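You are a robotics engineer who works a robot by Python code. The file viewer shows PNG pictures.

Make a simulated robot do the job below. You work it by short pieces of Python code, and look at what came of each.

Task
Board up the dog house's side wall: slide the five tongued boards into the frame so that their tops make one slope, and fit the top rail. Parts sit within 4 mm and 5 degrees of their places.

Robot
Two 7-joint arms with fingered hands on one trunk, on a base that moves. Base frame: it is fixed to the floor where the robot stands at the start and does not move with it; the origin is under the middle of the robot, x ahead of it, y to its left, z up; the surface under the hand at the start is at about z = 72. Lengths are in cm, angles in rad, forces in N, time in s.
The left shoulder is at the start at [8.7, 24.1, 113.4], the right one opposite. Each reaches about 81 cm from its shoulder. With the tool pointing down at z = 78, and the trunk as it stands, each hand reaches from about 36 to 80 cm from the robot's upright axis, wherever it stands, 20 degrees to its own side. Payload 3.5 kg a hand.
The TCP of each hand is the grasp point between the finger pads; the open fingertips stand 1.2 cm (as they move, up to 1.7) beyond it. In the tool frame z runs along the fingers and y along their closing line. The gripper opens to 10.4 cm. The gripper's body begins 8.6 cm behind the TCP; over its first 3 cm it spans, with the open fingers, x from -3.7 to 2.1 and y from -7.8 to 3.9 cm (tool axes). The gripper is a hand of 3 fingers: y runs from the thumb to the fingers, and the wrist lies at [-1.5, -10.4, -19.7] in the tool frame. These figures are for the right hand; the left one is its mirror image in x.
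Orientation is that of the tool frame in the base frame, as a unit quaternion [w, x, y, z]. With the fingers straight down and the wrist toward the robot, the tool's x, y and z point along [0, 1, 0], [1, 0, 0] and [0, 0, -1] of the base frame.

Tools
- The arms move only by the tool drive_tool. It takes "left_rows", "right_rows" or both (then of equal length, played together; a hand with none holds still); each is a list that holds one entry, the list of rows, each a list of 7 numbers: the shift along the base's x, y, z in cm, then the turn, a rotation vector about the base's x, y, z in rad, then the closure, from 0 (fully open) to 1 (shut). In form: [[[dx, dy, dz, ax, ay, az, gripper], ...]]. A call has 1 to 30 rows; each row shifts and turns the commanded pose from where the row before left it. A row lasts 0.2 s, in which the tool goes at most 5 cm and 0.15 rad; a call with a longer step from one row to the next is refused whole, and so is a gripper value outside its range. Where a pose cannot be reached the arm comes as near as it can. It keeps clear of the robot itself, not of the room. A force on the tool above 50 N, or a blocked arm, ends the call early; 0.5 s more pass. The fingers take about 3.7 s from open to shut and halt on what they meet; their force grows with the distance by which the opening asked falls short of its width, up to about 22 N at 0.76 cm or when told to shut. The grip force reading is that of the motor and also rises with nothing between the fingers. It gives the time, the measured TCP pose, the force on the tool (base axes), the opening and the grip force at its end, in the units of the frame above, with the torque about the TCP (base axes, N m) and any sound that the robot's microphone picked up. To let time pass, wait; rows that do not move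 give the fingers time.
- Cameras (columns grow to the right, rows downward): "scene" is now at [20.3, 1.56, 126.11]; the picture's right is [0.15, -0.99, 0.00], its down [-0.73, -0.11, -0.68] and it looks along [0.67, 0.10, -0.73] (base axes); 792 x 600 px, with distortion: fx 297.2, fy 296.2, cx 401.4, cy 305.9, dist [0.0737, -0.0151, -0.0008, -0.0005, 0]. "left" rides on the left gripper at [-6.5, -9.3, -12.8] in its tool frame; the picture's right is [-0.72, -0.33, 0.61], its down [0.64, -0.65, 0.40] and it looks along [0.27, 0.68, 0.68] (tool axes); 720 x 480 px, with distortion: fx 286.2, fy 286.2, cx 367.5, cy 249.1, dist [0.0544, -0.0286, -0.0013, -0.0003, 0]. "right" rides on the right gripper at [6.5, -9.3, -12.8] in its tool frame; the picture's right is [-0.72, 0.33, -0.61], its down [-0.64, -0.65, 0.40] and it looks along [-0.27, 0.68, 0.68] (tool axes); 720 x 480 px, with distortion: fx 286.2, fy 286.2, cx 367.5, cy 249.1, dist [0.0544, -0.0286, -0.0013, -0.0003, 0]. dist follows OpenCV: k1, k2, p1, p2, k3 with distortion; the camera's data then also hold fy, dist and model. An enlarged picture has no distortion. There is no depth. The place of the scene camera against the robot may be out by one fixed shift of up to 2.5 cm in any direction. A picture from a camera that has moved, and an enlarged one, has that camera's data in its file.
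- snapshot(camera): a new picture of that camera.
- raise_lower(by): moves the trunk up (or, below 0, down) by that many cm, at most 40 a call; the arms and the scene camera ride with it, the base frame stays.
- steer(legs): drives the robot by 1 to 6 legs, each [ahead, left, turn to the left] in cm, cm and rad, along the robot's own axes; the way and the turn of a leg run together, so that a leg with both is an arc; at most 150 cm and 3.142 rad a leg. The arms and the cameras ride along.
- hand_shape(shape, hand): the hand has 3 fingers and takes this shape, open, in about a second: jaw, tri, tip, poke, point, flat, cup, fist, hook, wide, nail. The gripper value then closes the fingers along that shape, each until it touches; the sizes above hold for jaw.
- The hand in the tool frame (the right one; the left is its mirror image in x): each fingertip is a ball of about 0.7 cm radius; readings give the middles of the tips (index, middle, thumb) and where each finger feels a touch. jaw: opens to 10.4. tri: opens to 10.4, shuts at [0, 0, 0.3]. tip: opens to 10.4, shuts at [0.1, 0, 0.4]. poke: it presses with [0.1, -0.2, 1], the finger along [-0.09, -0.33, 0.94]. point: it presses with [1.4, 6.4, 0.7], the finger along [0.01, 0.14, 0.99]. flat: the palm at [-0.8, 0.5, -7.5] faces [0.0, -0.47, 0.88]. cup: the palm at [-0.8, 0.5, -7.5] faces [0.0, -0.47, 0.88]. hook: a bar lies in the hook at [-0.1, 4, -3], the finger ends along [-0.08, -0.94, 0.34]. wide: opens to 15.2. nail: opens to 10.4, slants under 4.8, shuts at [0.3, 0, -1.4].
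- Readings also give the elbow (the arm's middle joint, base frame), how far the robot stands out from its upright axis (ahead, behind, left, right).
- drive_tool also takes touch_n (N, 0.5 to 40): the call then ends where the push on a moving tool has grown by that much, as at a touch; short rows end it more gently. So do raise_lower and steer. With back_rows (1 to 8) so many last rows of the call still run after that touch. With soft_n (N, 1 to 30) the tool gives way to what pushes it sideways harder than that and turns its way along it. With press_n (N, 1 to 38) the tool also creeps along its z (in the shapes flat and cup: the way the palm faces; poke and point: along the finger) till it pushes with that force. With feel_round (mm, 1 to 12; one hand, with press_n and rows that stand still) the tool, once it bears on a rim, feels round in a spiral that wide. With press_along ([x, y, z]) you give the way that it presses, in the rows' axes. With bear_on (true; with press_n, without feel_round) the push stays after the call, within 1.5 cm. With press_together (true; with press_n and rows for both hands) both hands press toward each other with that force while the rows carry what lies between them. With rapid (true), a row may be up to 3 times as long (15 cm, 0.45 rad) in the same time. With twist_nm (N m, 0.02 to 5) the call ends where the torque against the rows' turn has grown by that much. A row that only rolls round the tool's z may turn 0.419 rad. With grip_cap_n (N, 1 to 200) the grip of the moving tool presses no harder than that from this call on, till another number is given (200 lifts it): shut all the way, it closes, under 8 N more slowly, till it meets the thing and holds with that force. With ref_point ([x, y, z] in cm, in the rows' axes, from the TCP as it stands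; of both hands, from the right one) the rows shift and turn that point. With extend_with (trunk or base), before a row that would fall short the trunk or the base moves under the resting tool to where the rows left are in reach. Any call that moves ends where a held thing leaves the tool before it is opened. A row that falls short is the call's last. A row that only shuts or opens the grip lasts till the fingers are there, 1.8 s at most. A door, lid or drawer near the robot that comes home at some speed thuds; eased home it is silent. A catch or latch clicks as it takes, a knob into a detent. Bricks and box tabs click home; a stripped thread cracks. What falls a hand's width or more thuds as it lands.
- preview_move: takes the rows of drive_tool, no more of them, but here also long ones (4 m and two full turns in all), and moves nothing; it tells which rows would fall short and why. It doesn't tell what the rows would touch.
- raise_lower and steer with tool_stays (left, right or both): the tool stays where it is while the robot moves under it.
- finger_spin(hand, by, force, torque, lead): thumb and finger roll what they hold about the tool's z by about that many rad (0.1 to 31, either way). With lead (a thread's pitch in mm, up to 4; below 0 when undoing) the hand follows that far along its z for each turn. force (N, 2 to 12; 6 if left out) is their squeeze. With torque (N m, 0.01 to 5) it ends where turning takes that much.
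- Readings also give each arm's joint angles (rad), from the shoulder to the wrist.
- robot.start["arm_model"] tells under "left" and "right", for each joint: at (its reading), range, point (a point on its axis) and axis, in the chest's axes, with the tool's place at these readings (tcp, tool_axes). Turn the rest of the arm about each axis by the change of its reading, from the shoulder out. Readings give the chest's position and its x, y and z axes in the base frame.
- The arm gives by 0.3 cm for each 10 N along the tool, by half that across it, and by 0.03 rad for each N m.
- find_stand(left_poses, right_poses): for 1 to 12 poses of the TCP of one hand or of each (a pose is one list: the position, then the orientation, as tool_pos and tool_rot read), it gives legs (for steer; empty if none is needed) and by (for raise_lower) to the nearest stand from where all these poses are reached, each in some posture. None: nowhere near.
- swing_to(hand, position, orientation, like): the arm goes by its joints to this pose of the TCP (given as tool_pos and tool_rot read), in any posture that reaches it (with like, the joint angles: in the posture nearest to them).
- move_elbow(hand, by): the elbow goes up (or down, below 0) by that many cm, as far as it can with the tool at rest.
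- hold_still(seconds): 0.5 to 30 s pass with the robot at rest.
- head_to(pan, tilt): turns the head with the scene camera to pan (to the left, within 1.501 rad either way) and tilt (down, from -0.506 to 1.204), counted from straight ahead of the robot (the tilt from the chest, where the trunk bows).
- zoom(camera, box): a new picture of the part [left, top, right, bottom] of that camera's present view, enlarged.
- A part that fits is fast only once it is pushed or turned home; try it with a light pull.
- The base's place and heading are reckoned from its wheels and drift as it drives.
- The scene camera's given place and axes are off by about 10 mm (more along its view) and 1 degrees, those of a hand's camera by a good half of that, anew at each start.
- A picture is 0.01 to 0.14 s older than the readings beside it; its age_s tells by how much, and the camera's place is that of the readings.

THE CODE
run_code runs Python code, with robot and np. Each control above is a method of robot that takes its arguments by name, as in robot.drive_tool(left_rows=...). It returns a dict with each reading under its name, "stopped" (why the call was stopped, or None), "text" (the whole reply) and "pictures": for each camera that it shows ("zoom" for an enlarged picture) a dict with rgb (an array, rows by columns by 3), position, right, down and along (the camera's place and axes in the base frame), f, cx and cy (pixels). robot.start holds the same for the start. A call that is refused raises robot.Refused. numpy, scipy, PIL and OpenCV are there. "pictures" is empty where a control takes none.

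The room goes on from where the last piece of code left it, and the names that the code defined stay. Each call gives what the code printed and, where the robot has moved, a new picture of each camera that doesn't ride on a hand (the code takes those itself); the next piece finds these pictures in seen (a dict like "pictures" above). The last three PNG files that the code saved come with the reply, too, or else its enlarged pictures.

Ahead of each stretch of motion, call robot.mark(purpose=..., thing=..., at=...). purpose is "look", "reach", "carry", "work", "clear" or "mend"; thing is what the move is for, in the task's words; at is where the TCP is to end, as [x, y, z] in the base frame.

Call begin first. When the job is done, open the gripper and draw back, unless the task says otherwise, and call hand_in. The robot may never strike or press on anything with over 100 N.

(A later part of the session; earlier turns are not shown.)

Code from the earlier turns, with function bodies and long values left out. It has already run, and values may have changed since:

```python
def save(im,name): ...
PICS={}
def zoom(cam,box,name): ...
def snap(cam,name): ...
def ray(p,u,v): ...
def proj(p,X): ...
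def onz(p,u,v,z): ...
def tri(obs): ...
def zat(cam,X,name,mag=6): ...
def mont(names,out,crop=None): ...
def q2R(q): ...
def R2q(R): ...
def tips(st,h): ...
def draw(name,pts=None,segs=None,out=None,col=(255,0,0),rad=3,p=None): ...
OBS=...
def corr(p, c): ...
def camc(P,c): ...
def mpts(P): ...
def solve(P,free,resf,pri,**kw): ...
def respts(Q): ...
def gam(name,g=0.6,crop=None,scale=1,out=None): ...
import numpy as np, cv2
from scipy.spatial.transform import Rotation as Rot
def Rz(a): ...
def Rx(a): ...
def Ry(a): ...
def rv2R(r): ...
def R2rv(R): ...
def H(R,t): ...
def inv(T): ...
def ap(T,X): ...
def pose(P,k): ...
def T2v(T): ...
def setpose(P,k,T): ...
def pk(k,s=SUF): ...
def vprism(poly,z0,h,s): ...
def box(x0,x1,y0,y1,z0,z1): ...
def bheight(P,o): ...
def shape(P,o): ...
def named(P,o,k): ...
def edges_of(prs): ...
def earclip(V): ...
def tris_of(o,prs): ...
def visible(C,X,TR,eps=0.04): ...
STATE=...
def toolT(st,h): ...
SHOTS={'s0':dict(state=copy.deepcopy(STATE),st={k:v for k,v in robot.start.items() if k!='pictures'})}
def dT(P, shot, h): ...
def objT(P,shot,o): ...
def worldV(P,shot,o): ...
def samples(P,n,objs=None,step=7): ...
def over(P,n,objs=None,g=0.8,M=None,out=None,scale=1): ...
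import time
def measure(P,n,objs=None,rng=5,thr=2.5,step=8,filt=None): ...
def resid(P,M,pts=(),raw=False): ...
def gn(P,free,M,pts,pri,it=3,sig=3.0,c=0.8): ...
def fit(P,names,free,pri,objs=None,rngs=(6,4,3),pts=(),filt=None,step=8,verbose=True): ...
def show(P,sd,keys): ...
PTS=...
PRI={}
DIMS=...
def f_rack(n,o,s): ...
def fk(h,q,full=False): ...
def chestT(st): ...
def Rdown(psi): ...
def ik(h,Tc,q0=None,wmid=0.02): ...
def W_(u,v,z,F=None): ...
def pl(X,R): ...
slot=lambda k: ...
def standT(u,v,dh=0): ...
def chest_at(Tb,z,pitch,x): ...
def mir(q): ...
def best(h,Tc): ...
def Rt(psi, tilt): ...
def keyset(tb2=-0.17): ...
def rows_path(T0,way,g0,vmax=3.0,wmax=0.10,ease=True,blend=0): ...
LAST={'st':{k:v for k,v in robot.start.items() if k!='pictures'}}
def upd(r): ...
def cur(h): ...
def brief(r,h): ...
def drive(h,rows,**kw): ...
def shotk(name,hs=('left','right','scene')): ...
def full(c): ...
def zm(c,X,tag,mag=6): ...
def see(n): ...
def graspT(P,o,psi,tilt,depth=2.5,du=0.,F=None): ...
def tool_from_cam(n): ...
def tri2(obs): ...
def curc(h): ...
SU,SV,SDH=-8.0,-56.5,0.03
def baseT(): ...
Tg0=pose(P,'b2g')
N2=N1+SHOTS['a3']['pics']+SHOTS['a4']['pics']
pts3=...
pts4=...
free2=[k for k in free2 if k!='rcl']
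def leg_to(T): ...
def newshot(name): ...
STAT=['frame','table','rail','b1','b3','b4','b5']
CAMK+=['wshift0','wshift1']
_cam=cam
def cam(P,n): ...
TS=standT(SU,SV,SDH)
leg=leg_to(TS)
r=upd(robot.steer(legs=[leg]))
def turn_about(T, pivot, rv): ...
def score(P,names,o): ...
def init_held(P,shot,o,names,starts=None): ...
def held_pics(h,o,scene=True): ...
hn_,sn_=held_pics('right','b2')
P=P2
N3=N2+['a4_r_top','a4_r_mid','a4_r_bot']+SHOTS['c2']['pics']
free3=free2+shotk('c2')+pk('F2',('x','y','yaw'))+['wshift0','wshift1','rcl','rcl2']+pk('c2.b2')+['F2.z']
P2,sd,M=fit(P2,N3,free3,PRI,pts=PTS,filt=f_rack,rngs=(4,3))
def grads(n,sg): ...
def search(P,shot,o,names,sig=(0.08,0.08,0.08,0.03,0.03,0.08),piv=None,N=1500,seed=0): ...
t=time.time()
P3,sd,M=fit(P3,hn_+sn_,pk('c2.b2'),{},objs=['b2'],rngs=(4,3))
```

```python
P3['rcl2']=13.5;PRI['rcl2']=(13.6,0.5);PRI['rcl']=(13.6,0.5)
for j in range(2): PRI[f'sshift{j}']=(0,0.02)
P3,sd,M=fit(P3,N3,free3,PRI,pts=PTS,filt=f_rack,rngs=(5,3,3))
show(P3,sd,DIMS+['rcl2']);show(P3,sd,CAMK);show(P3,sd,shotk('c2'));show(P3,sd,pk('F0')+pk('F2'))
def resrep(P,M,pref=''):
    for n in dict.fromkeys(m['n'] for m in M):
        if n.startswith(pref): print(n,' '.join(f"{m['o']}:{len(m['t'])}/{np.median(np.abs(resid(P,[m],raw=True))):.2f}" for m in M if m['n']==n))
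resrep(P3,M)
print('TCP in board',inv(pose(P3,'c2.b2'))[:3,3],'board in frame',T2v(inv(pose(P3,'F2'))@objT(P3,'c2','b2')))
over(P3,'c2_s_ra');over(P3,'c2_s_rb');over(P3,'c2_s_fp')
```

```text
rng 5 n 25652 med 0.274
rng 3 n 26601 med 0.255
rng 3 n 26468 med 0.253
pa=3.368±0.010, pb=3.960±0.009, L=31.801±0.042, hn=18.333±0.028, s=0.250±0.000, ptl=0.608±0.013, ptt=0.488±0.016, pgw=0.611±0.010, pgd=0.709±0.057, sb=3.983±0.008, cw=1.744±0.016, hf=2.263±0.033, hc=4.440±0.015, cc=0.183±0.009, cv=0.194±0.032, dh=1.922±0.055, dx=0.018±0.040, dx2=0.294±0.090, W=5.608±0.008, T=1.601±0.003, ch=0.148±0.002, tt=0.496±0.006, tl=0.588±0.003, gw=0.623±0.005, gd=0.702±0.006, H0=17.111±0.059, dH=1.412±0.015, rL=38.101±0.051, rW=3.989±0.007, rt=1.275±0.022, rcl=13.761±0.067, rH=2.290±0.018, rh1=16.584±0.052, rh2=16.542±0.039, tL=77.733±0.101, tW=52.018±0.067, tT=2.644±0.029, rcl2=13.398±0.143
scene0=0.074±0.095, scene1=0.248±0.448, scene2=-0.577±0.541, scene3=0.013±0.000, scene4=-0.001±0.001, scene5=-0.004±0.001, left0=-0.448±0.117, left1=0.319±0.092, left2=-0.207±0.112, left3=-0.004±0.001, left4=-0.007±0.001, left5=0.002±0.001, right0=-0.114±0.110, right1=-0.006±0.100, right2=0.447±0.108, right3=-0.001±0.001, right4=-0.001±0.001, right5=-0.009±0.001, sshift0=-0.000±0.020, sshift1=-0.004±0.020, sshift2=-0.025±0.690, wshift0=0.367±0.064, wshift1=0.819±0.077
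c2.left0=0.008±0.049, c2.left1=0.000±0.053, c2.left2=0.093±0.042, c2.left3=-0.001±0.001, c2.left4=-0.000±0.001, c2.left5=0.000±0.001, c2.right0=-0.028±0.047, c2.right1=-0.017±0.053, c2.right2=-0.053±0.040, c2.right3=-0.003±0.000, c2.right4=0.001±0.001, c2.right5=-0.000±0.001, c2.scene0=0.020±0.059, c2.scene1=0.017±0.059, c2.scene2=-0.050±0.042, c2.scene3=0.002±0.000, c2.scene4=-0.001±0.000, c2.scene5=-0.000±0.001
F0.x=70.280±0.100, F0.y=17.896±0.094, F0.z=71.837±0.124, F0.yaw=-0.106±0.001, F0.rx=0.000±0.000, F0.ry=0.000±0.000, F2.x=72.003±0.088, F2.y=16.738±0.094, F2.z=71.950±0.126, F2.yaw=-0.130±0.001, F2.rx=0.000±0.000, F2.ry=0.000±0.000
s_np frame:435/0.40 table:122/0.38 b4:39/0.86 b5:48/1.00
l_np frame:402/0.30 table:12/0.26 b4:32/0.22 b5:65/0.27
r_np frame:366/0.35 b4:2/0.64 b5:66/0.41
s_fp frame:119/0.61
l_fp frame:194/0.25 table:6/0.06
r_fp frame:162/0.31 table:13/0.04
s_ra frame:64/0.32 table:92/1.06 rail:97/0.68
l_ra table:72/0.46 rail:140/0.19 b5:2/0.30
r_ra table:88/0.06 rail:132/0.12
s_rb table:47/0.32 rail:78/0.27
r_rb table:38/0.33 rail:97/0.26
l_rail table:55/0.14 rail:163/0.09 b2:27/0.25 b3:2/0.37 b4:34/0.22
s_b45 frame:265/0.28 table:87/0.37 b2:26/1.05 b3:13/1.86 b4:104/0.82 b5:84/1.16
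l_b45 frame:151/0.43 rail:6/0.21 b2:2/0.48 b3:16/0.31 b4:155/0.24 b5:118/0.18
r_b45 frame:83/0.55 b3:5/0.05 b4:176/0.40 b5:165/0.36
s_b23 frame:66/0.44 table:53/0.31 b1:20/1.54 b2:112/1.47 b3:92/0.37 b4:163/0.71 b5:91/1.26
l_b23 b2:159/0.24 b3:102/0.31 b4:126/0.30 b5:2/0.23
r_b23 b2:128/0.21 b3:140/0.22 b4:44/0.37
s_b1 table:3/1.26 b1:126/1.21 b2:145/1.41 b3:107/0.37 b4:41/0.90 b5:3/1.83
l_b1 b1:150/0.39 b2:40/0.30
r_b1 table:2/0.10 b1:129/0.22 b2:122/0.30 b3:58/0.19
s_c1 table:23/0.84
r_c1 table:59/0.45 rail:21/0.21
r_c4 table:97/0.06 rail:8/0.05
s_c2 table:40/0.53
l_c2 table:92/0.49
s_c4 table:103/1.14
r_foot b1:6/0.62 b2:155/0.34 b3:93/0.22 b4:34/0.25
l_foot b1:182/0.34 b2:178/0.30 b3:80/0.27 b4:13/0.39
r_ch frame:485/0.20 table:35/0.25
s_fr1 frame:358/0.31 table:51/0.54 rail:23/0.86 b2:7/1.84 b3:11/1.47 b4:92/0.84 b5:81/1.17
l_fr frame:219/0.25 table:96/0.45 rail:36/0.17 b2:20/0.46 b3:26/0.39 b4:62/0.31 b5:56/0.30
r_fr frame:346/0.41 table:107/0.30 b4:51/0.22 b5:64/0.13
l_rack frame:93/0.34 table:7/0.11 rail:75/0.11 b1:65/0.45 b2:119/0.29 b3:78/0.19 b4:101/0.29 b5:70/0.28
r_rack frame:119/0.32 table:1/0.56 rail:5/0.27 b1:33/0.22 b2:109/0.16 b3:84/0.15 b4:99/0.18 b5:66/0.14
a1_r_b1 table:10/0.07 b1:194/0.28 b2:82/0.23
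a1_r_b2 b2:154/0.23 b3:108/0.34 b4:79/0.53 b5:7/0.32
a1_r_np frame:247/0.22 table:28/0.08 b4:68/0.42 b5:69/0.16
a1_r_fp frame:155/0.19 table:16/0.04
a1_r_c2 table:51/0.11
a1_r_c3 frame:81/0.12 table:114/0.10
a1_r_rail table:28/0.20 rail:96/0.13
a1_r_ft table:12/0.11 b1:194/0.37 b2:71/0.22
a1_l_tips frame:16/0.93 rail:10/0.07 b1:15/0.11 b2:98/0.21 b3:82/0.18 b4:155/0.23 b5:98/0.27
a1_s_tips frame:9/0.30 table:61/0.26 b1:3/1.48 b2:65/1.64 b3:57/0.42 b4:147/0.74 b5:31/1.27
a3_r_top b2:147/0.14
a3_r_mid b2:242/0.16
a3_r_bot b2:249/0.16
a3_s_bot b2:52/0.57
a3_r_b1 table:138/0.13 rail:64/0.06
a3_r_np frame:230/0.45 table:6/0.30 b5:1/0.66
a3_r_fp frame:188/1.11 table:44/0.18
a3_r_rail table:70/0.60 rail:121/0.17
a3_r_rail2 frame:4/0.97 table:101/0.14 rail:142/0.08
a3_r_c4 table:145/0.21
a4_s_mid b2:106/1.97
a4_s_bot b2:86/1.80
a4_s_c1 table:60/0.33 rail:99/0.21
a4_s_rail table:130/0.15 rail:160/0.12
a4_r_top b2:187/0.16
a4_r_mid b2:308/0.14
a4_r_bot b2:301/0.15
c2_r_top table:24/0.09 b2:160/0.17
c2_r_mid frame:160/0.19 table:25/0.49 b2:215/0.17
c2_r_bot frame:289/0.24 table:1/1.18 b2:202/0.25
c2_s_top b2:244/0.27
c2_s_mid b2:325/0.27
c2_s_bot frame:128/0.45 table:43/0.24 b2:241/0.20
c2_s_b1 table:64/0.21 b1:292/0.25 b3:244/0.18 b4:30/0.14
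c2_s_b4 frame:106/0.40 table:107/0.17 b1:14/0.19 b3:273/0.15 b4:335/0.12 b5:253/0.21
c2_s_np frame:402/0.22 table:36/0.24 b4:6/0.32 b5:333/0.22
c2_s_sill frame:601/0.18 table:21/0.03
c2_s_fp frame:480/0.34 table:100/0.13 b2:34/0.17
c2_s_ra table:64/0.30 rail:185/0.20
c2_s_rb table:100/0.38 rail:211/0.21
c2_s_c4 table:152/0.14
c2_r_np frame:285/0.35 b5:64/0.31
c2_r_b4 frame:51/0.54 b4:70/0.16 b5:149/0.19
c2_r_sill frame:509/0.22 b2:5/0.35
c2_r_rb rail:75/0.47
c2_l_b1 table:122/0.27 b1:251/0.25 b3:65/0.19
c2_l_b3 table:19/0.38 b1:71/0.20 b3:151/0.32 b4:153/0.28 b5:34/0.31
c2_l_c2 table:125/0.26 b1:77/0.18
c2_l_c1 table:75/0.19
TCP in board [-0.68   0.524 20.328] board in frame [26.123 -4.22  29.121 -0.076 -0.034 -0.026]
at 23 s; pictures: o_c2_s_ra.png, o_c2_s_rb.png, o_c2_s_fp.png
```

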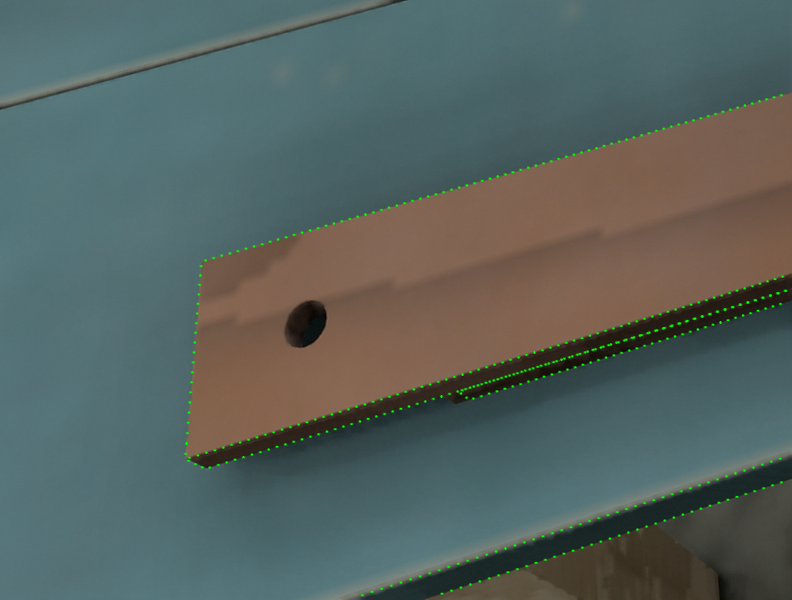

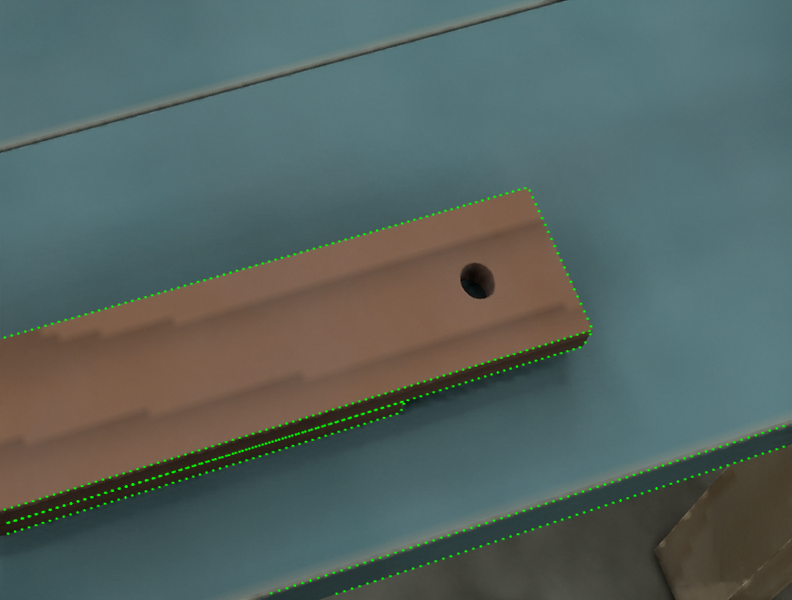

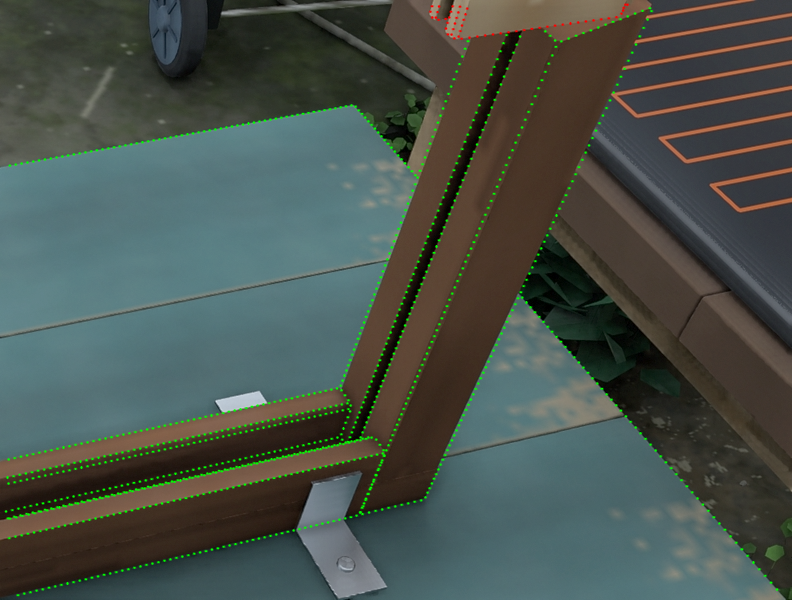

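```python
for k in shotk('s0'): P3[k]=0.;PRI[k]=(0,0.06 if int(k[-1])<3 else 0.002)
anch=list(PTS)+pts4+pts3
for k,o in OBS.items():
    if k[0]=='b':
        b=k[:2];flip=b in('b2','b5')
        vi={'tn':4 if flip else 5,'tf':5 if flip else 4,'gn':13 if flip else 12,'gf':12 if flip else 13}[k[3:]]+16
        anch+=[(n,b,(0,vi),u,v) for n,u,v in o]
free3=free3+shotk('s0')
bad=[n for n in N3 if PICS[n]['cam']=='scene' and PICS[n]['shot']!='c2']
M=sum([measure(P3,n,None,3,filt=f_rack) for n in N3 if n not in bad],[])
for _ in range(2): P3,sd=gn(P3,free3,M,anch,PRI,c=1)
P3,sd,M=fit(P3,N3,free3,PRI,pts=anch,filt=f_rack,rngs=(4,3,3))
show(P3,sd,DIMS+['rcl2']);show(P3,sd,CAMK)
for s in ('s0','a1','a3','a4','c2'): print(s,np.array([P3[k] for k in shotk(s)]).reshape(3,6)*[1,1,1,1000,1000,1000])
show(P3,sd,pk('F0')+pk('F2'))
resrep(P3,[m for m in M if m['n'] in bad])
print('TCP in board',inv(pose(P3,'c2.b2'))[:3,3],'board in frame',T2v(inv(pose(P3,'F2'))@objT(P3,'c2','b2')))
```

```text
rng 4 n 28081 med 0.218
rng 3 n 29074 med 0.215
rng 3 n 29046 med 0.215
pa=3.366±0.010, pb=3.955±0.009, L=31.827±0.041, hn=18.356±0.027, s=0.250±0.000, ptl=0.613±0.013, ptt=0.489±0.016, pgw=0.613±0.010, pgd=0.700±0.053, sb=3.989±0.008, cw=1.741±0.016, hf=2.264±0.032, hc=4.436±0.014, cc=0.185±0.009, cv=0.209±0.031, dh=1.908±0.051, dx=0.007±0.039, dx2=0.317±0.085, W=5.610±0.008, T=1.602±0.003, ch=0.148±0.002, tt=0.489±0.005, tl=0.588±0.003, gw=0.619±0.004, gd=0.695±0.004, H0=17.131±0.056, dH=1.411±0.015, rL=38.126±0.050, rW=3.992±0.007, rt=1.270±0.021, rcl=13.770±0.066, rH=2.287±0.018, rh1=16.574±0.049, rh2=16.568±0.035, tL=77.789±0.099, tW=52.072±0.065, tT=2.634±0.023, rcl2=13.408±0.155
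scene0=0.389±0.093, scene1=0.312±0.449, scene2=-0.585±0.544, scene3=0.016±0.001, scene4=-0.001±0.001, scene5=-0.003±0.001, left0=-0.576±0.132, left1=0.134±0.109, left2=-0.068±0.133, left3=-0.005±0.001, left4=-0.006±0.001, left5=0.002±0.001, right0=-0.038±0.118, right1=-0.157±0.118, right2=0.606±0.130, right3=-0.003±0.001, right4=-0.002±0.001, right5=-0.008±0.001, sshift0=-0.001±0.020, sshift1=-0.002±0.020, sshift2=-0.086±0.696, wshift0=0.095±0.069, wshift1=1.182±0.082
s0 [[-0.007 -0.017 -0.027  0.127 -0.691  0.387]
 [ 0.042 -0.017  0.048 -0.942 -1.292  1.64 ]
 [-0.014  0.003 -0.023 -0.253 -0.821 -0.138]]
a1 [[-0.002  0.011 -0.009  0.408 -0.044 -0.037]
 [ 0.011 -0.008 -0.045 -1.031  1.145 -1.018]
 [-0.013  0.003  0.005 -0.35  -0.399  0.046]]
a3 [[ 0.     0.     0.     0.     0.     0.   ]
 [-0.034  0.014  0.069  1.962 -0.114 -0.316]
 [-0.001  0.002 -0.004  0.522 -0.153 -0.027]]
a4 [[ 0.     0.     0.     0.     0.     0.   ]
 [ 0.01   0.017 -0.003  0.125 -0.092  0.099]
 [ 0.008 -0.008 -0.005  0.661 -0.172 -0.161]]
c2 [[-0.016  0.012  0.044 -0.875 -0.088 -0.143]
 [-0.005 -0.017 -0.072 -1.261 -0.318  0.288]
 [ 0.02   0.005  0.026 -0.35  -0.041  0.182]]
F0.x=70.537±0.112, F0.y=17.883±0.105, F0.z=71.810±0.147, F0.yaw=-0.106±0.001, F0.rx=0.000±0.000, F0.ry=0.000±0.000, F2.x=72.034±0.097, F2.y=16.979±0.107, F2.z=71.861±0.146, F2.yaw=-0.131±0.001, F2.rx=0.000±0.000, F2.ry=0.000±0.000
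s_np frame:464/0.20 table:122/0.08 b4:118/0.21 b5:109/0.18
s_fp frame:132/0.20
s_ra frame:65/0.21 table:92/0.05 rail:110/0.17
s_rb table:51/0.09 rail:107/0.19
s_b45 frame:319/0.26 table:87/0.06 b2:84/0.19 b3:50/0.09 b4:212/0.22 b5:201/0.15
s_b23 frame:82/0.52 table:52/0.11 b1:107/0.23 b2:211/0.16 b3:189/0.17 b4:312/0.20 b5:245/0.18
s_b1 table:54/0.07 b1:319/0.25 b2:224/0.21 b3:154/0.18 b4:72/0.17 b5:12/0.23
s_c1 table:98/0.12 rail:1/0.28
s_c2 table:124/0.16
s_c4 table:104/0.09
s_fr1 frame:407/0.24 table:51/0.06 rail:24/0.27 b2:21/0.25 b3:41/0.11 b4:188/0.23 b5:207/0.16
a1_s_tips frame:21/0.36 table:62/0.15 b1:23/0.06 b2:150/0.18 b3:128/0.18 b4:270/0.17 b5:68/0.15
a3_s_bot b2:160/0.30
a4_s_mid b2:263/0.17
a4_s_bot b2:190/0.17
a4_s_c1 table:74/0.25 rail:28/0.27
a4_s_rail table:56/0.26 rail:28/0.53
TCP in board [-0.668  0.313 20.371] board in frame [26.149 -4.23  29.14  -0.076 -0.033 -0.026]
at 23 s; pictures: none, as the robot has not moved
```

```python
P=P3;F0=pose(P,'F2');fy=P['F2.yaw'];setpose(P,'b2g',pose(P,'c2.b2'))
slot=lambda k:4.567+5.673*k
def inF(o,shot=None): return inv(pose(P,STATE['F']))@objT(P,shot or LAST['shot'],o)
def tool_for(h,o,Bf):
    s=LAST['shot'];return F0@Bf@inv(objT(P,s,o))@SHOTS[s][h+'T']
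def Bp(u,v,z,yaw=0,rx=0,ry=0): return H(Rz(yaw)@Rx(rx)@Ry(ry),[u,v,z])
def look(name,h,o,extra,dosearch=True,freeobj=(),sig=(0.08,0.08,0.08,0.02,0.02,0.06),prev=None):
    global P
    prev=prev or LAST['shot']
    newshot(name)
    for k in shotk(name): PRI[k]=(0,0.08 if int(k[-1])<3 else 0.003)
    for c in ('scene','left','right'):
        for j in range(6): P[f'{name}.{c}{j}']=P[f'{prev}.{c}{j}']
    hn_,sn_=held_pics(h,o) if o else ([],[])
    for c,L in extra.items():
        for tag,X,mg in L: zm(c,W_(*X),tag,mg)
    names=SHOTS[name]['pics'];cams=list(dict.fromkeys(PICS[n]['cam'] for n in names))
    stat=[x for x,(par,k) in STATE['obj'].items() if par=='F' and x not in freeobj]
    P,sd,M=fit(P,[full(c) for c in cams],shotk(name,cams),PRI,objs=stat,rngs=(3,2),step=3,filt=f_rack,verbose=False)
    P,sd,M=fit(P,names,shotk(name,cams),PRI,objs=stat,rngs=(6,3),filt=f_rack,verbose=False)
    fr=shotk(name,cams)
    for x in freeobj:
        k=f'{name}.{x}';setpose(P,k,pose(P,STATE['obj'][x][1]));SHOTS[name]['state']['obj'][x]=('F',k);STATE['obj'][x]=('F',k);fr+=pk(k)
        for i,kk in enumerate(pk(k)): PRI[kk]=(P[kk],0.15 if i<3 else 0.02)
    if freeobj: P,sd,M=fit(P,names,[k for k in fr if k not in shotk(name,cams)],PRI,objs=list(freeobj),rngs=(5,3),verbose=False)
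    if o:
        if dosearch: P=search(P,name,o,hn_+sn_,sig=sig)
        P,sd,M=fit(P,names,pk(f'{name}.{o}'),{},objs=[o],rngs=(4,),verbose=False);fr+=pk(f'{name}.{o}')
    P,sd,M=fit(P,names,fr,PRI,rngs=(3,3),filt=f_rack,verbose=False)
    resrep(P,M)
    print('corr',np.array([P[k] for k in shotk(name,cams)]).reshape(-1,6)*[1,1,1,1000,1000,1000],cams)
    if o:
        old=pose(P,STATE['obj'][o][1]);new=pose(P,f'{name}.{o}');setpose(P,STATE['obj'][o][1],new)
        print('change in hand: turn',R2rv(old[:3,:3].T@new[:3,:3]),'foot',(inv(old)@new)[:3,3],'TCP in part',inv(new)[:3,3])
        print(o,'in frame',T2v(inF(o)))
    for x in freeobj: print(x,'in frame',T2v(inF(x)))
    LAST['M']=M;LAST['sd']=sd
Tn=tool_for('right','b2',Bp(27.15,0,26.6))
rows,_=rows_path(SHOTS['c2']['rightT'],[(Tn,1)],1,vmax=1.5,wmax=0.04)
robot.mark(purpose='carry',thing='tallest tongued board',at=[float(x) for x in Tn[:3,3]])
r=drive('right',rows+[[0,0,0,0,0,0,1]]);print(r['right_fingertips'])
EX={'scene':[('fp',(30,0,12),5),('np',(1,0,10),5),('rb',(12,-21,2),4)],'right':[('np',(0,0,12),5),('b4',(-12,0,15),5),('sill',(14,0,3),5),('rb',(9,-21,2),5)]}
look('c3','right','b2',EX)
over(P,'c3_s_bot');over(P,'c3_r_bot')
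```

```text
t 25.3 stopped: None pos [98.29, 13.79, 118.71] rot [-0.112, 0.027, 0.993, 0.019] F [-1.4, 0.0, -1.4] M [-0.01, -0.01, 0.0] w 0.93 gf 21.8
[[0.37, 1.0, 0.41], [-1.07, 1.04, 0.29], [-0.14, -1.49, 0.3]]
not in view right rb
search [-0.029 -0.002  0.011  0.    -0.003 -0.001] 1054
c3_r_top table:17/0.08 b2:166/0.18
c3_r_mid frame:172/0.21 table:32/0.45 b2:196/0.18
c3_r_bot frame:272/0.26 table:7/0.77 b2:199/0.18
c3_s_top b2:252/0.25
c3_s_mid frame:5/0.84 b2:331/0.20
c3_s_bot frame:151/0.71 table:52/0.08 b2:225/0.26
c3_s_fp frame:476/0.22 table:99/0.10 b2:24/0.17
c3_s_np frame:380/0.16 table:70/0.29 b4:133/0.11 b5:253/0.23
c3_s_rb frame:7/0.48 table:155/0.09 rail:161/0.11
c3_r_np frame:271/0.44 b5:43/0.26
c3_r_b4 frame:25/0.51 table:6/1.26 b4:26/0.24 b5:66/0.22
c3_r_sill frame:495/0.21
corr [[ 0.007  0.158  0.195  1.531 -1.328 -7.136]
 [-0.004 -0.081  0.026  0.344 -0.341  0.067]] ['right', 'scene']
change in hand: turn [-0.001 -0.002  0.001] foot [ 0.036 -0.017  0.014] TCP in part [-0.662  0.319 20.359]
b2 in frame [27.24  -0.033 26.641 -0.006 -0.003 -0.006]
at 25 s; pictures: scene, o_c3_s_bot.png, o_c3_r_bot.png
```

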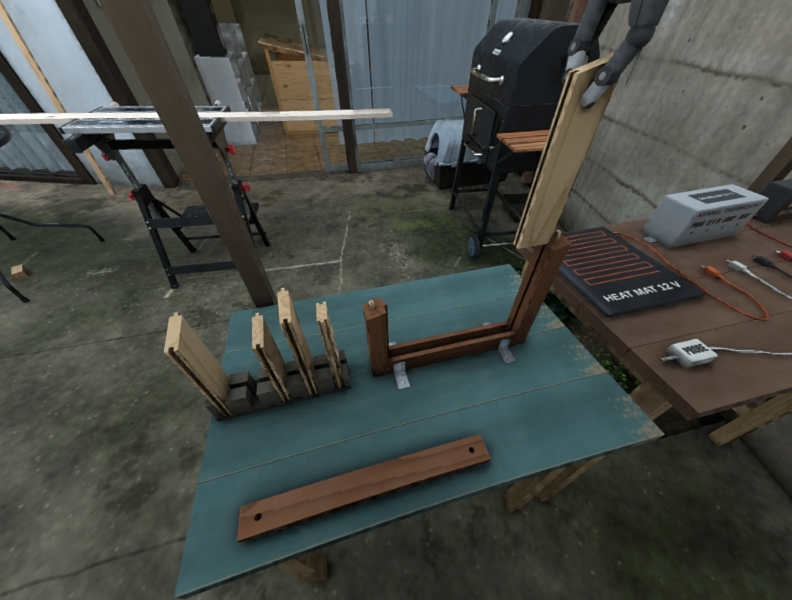

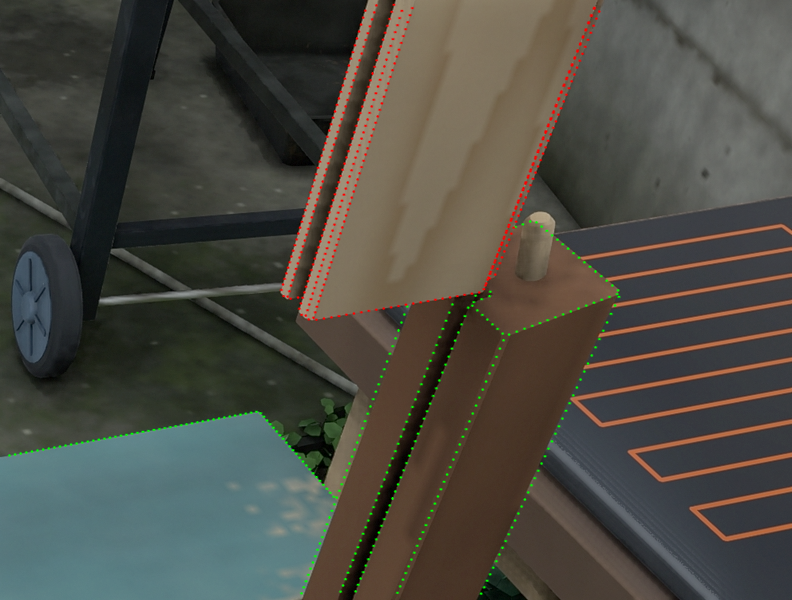

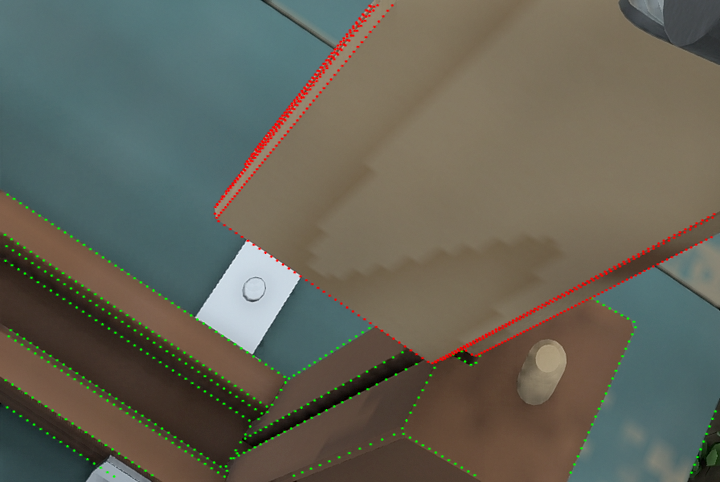

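```python
def goB(h,o,Bs,g=1,vmax=1.0,wmax=0.03,ease=True,tail=0,**kw):
    way=[(tool_for(h,o,B),g) for B in Bs]
    rows,_=rows_path(SHOTS[LAST['shot']][h+'T'],way,g,vmax=vmax,wmax=wmax,ease=ease)
    return drive(h,rows+[[0,0,0,0,0,0,g]]*tail,**kw)
def rows_exact(T0,Ts,g):
    rows=[]
    for T in Ts:
        rows.append([float(a) for a in (*(T[:3,3]-T0[:3,3]),*R2rv(T[:3,:3]@T0[:3,:3].T),g)]);T0=T
    return rows
def stepB(h,o,Bs,g=1,tail=0,**kw):
    return drive(h,rows_exact(SHOTS[LAST['shot']][h+'T'],[tool_for(h,o,B) for B in Bs],g)+[[0,0,0,0,0,0,g]]*tail,**kw)
robot.mark(purpose='work',thing='tallest tongued board into the frame',at=[float(x) for x in tool_for('right','b2',Bp(slot(4),0,2.27))[:3,3]])
e=T2v(inF('b2'))
r=stepB('right','b2',[Bp(27.16,0.018,z,*e[3:]) for z in (26.4,26.1,25.8,25.4,24.9,24.4)],tail=2,touch_n=2.5)
print(r.get('right_mean force'),r['right_fingertips'])
EX={'scene':[('fp',(30,0,12),5),('np',(1,0,10),5),('rb',(12,-21,2),4)],'right':[('np',(0,0,12),5),('b4',(-12,0,15),5),('sill',(14,0,3),5)]}
look('c4','right','b2',EX)
over(P,'c4_s_bot');over(P,'c4_r_bot')
```

```text
t 27.1 stopped: None pos [98.21, 13.88, 116.4] rot [-0.112, 0.025, 0.993, 0.019] F [-0.2, 0.5, -0.9] M [0.03, 0.02, -0.02] w 0.91 gf 21.5
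[-0.18, 0.21, -1.06] [[0.37, 1.0, 0.41], [-1.05, 1.01, 0.39], [-0.14, -1.49, 0.3]]
search [-0.009 -0.006 -0.019 -0.001  0.018 -0.008] 1086
c4_r_top table:20/0.05 b2:166/0.15
c4_r_mid frame:188/0.23 table:32/0.56 b2:203/0.16
c4_r_bot frame:308/0.29 b2:209/0.13
c4_s_top b2:241/0.23
c4_s_mid frame:19/0.65 b2:319/0.16
c4_s_bot frame:163/0.98 table:56/0.13 b2:216/0.28
c4_s_fp frame:459/0.23 table:99/0.10 b2:57/0.25
c4_s_np frame:384/0.17 table:71/0.25 b4:138/0.12 b5:249/0.22
c4_s_rb frame:7/0.51 table:153/0.09 rail:162/0.13
c4_r_np frame:285/0.40 b5:59/0.29
c4_r_b4 frame:30/0.62 table:2/0.56 b4:19/0.24 b5:75/0.33
c4_r_sill frame:496/0.20
corr [[-0.078  0.038  0.048  0.618 -0.921 -0.226]
 [-0.02  -0.083  0.034  0.416 -0.381 -0.012]] ['right', 'scene']
change in hand: turn [-0.002  0.018 -0.008] foot [-0.367 -0.036 -0.031] TCP in part [-0.658  0.32  20.382]
b2 in frame [26.813 -0.055 24.353 -0.005 -0.004  0.012]
at 27 s; pictures: scene, o_c4_s_bot.png, o_c4_r_bot.png
```

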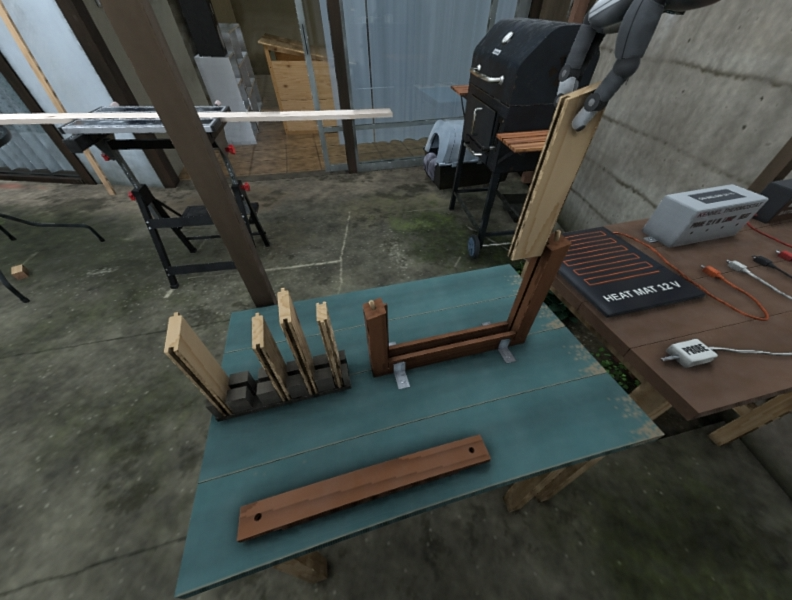

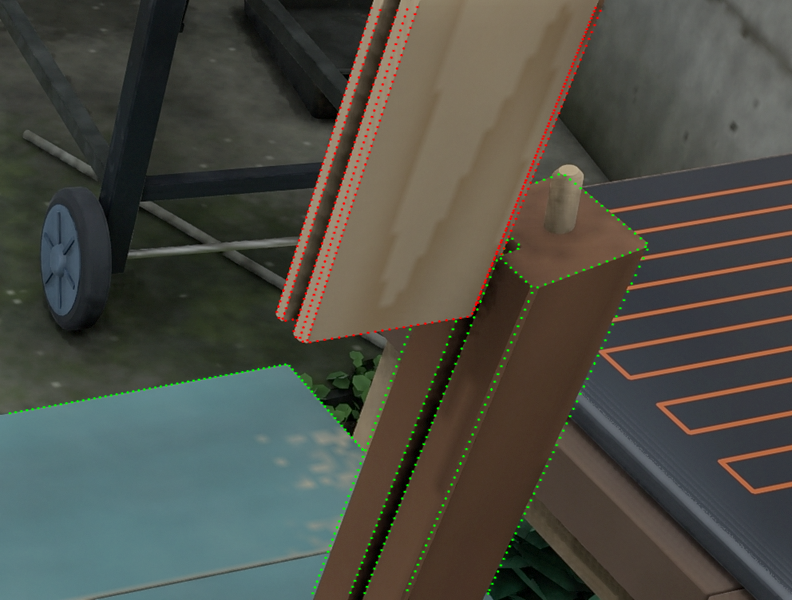

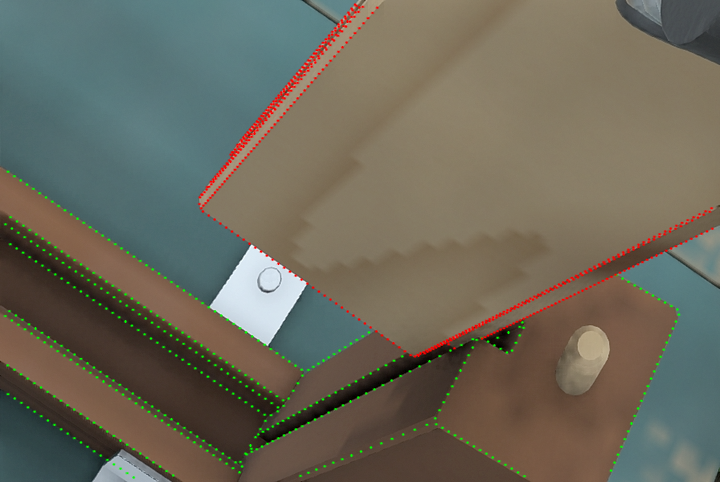

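```python
Bs=[Bp(26.95,0.0,24.3,-0.003,-0.003,0.008),Bp(27.12,0.01,24.1,0,-0.002,0.004),Bp(27.28,0.01,23.7)]+[Bp(27.28,0.01,z) for z in np.arange(22.7,15,-1.5)]
r=stepB('right','b2',Bs,tail=2,touch_n=4)
print(r.get('right_mean force'),r['right_fingertips'])
look('c5','right','b2',EX)
over(P,'c5_s_bot');over(P,'c5_r_bot')
```

```text
t 32.1 stopped: None pos [98.51, 13.74, 107.23] rot [-0.106, 0.026, 0.994, 0.021] F [-0.2, -1.3, -1.6] M [0.0, 0.03, -0.05] w 0.83 gf 21.7
[0.08, -0.7, -1.36] [[0.78, 1.0, 0.39], [-1.21, 1.07, 0.37], [0.03, -1.46, 0.28]]
not in view right b4
search [-0.345 -0.105  0.064 -0.008 -0.003  0.076] 1072
c5_r_top frame:4/0.87 table:16/0.12 b2:180/0.13
c5_r_mid frame:209/0.25 table:21/0.43 b2:182/0.15
c5_r_bot frame:331/0.26 b2:191/0.14
c5_s_top frame:38/0.87 b2:264/0.13
c5_s_mid frame:95/1.69 table:39/0.06 b2:375/0.15
c5_s_bot frame:378/0.26 table:82/0.28 b2:252/0.24
c5_s_fp frame:406/0.26 table:84/0.12 b2:211/0.16
c5_s_np frame:383/0.15 table:70/0.30 b4:131/0.12 b5:248/0.26
c5_s_rb frame:7/0.44 table:154/0.07 rail:161/0.10
c5_r_np frame:249/0.50
c5_r_sill frame:513/0.27
corr [[ 0.114  0.013  0.108 -0.619 -1.561 -1.445]
 [-0.    -0.115  0.039  0.604 -0.322 -0.312]] ['right', 'scene']
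change in hand: turn [-0.008 -0.004  0.069] foot [-0.238 -0.18   0.038] TCP in part [-0.301  0.371 20.349]
b2 in frame [27.068 -0.269 15.172  0.062 -0.011 -0.002]
at 32 s; pictures: scene, o_c5_s_bot.png, o_c5_r_bot.png
```

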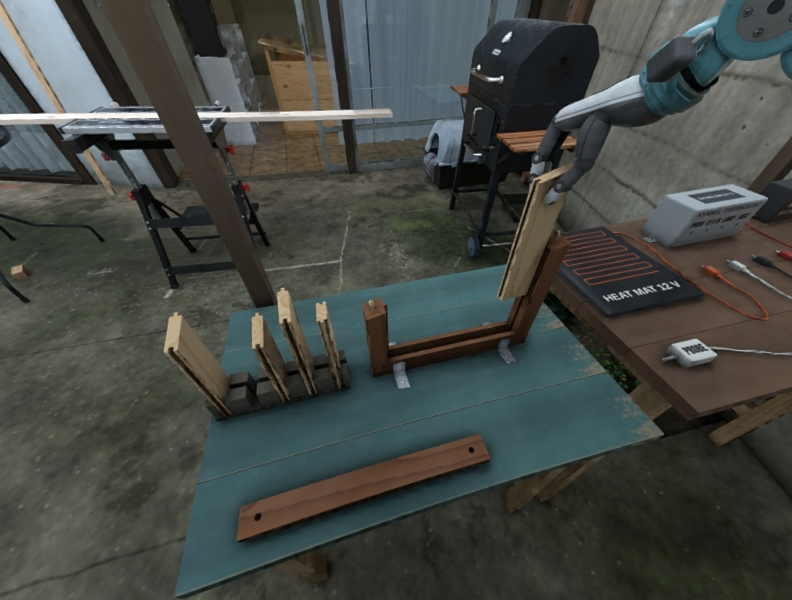

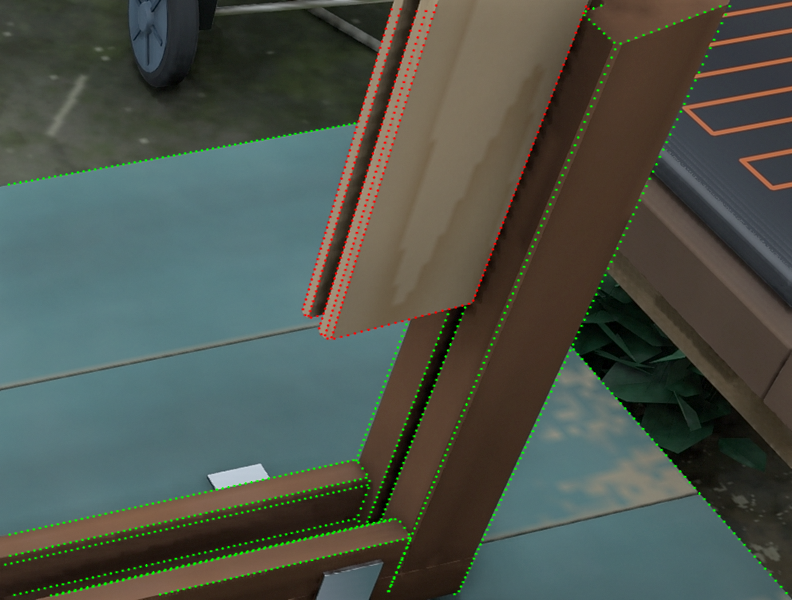

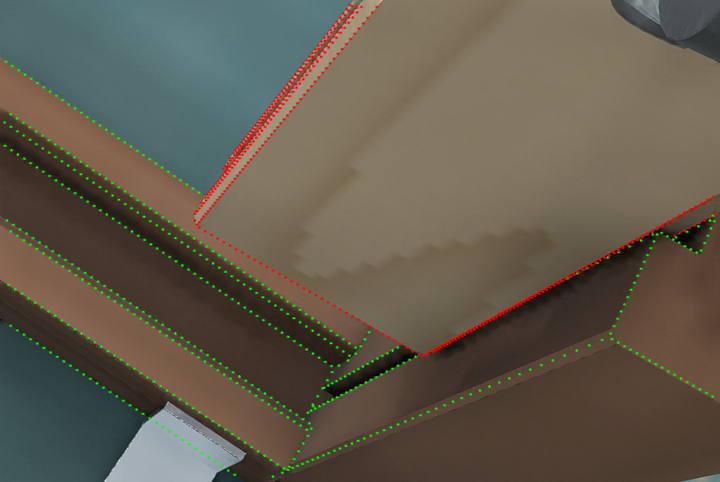

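```python
e=T2v(inF('b2'))
def lerpB(e0,e1,n,fz=None):
    return [Bp(*(np.array(e0)+(np.array(e1)-np.array(e0))*f)) for f in np.arange(1,n+1)/n]
Bs=lerpB(e,[27.2,0,10.5,0,0,0],3)+[Bp(27.2,0,z) for z in (9,7.5,6.2,5.4)]
r=stepB('right','b2',Bs,tail=2,touch_n=4,grip_cap_n=10)
print(r.get('right_mean force'),r['right_fingertips'],r['right_touch'])
EX={'scene':[('fp',(30,0,22),5),('np',(1,0,10),5),('rb',(12,-21,2),4)],'right':[('np',(0,0,12),5),('sill',(14,0,3),5)]}
look('c6','right','b2',EX)
over(P,'c6_s_bot');over(P,'c6_r_bot');over(P,'c6_s_fp')
```

```text
t 36.5 stopped: None pos [98.72, 13.91, 97.6] rot [-0.108, 0.052, 0.992, 0.029] F [-0.2, -0.8, -0.8] M [0.01, -0.02, -0.01] w 1.01 gf 10.2
[-0.07, -0.38, -0.58] [[0.66, 1.07, 0.39], [-1.2, 1.06, 0.33], [-0.08, -1.48, 0.32]] [[0.62, 0.66, 0.4], [-1.22, 0.61, 0.43], [-0.11, -0.97, 0.27]]
search [ 0.192  0.199 -0.189 -0.01   0.01  -0.031] 1124
c6_r_top table:8/0.45 b2:171/0.25
c6_r_mid frame:247/0.26 table:5/0.06 b2:159/0.13
c6_r_bot frame:298/0.46 b2:165/0.24
c6_s_top frame:83/1.36 table:48/0.07 b2:231/0.20
c6_s_mid frame:270/0.34 table:78/0.11 b2:291/0.18
c6_s_bot frame:382/0.44 table:30/0.25 b2:198/0.21
c6_s_fp frame:90/1.24 table:49/0.07 b2:257/0.20
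c6_s_np frame:386/0.33 table:71/0.42 b4:138/0.20 b5:250/0.30
c6_s_rb frame:8/0.79 table:150/0.42 rail:162/0.21
c6_r_np frame:115/1.30
c6_r_sill frame:444/0.37
corr [[-0.047  0.081  0.08  -0.346  2.717  2.598]
 [-0.041 -0.106  0.041  1.232  0.163 -1.005]] ['right', 'scene']
change in hand: turn [-0.01   0.011 -0.029] foot [-0.035 -0.031 -0.15 ] TCP in part [-0.498  0.19  20.498]
b2 in frame [27.09   0.026  5.359 -0.021 -0.009  0.017]
at 37 s; pictures: scene, o_c6_s_bot.png, o_c6_r_bot.png, o_c6_s_fp.png
```

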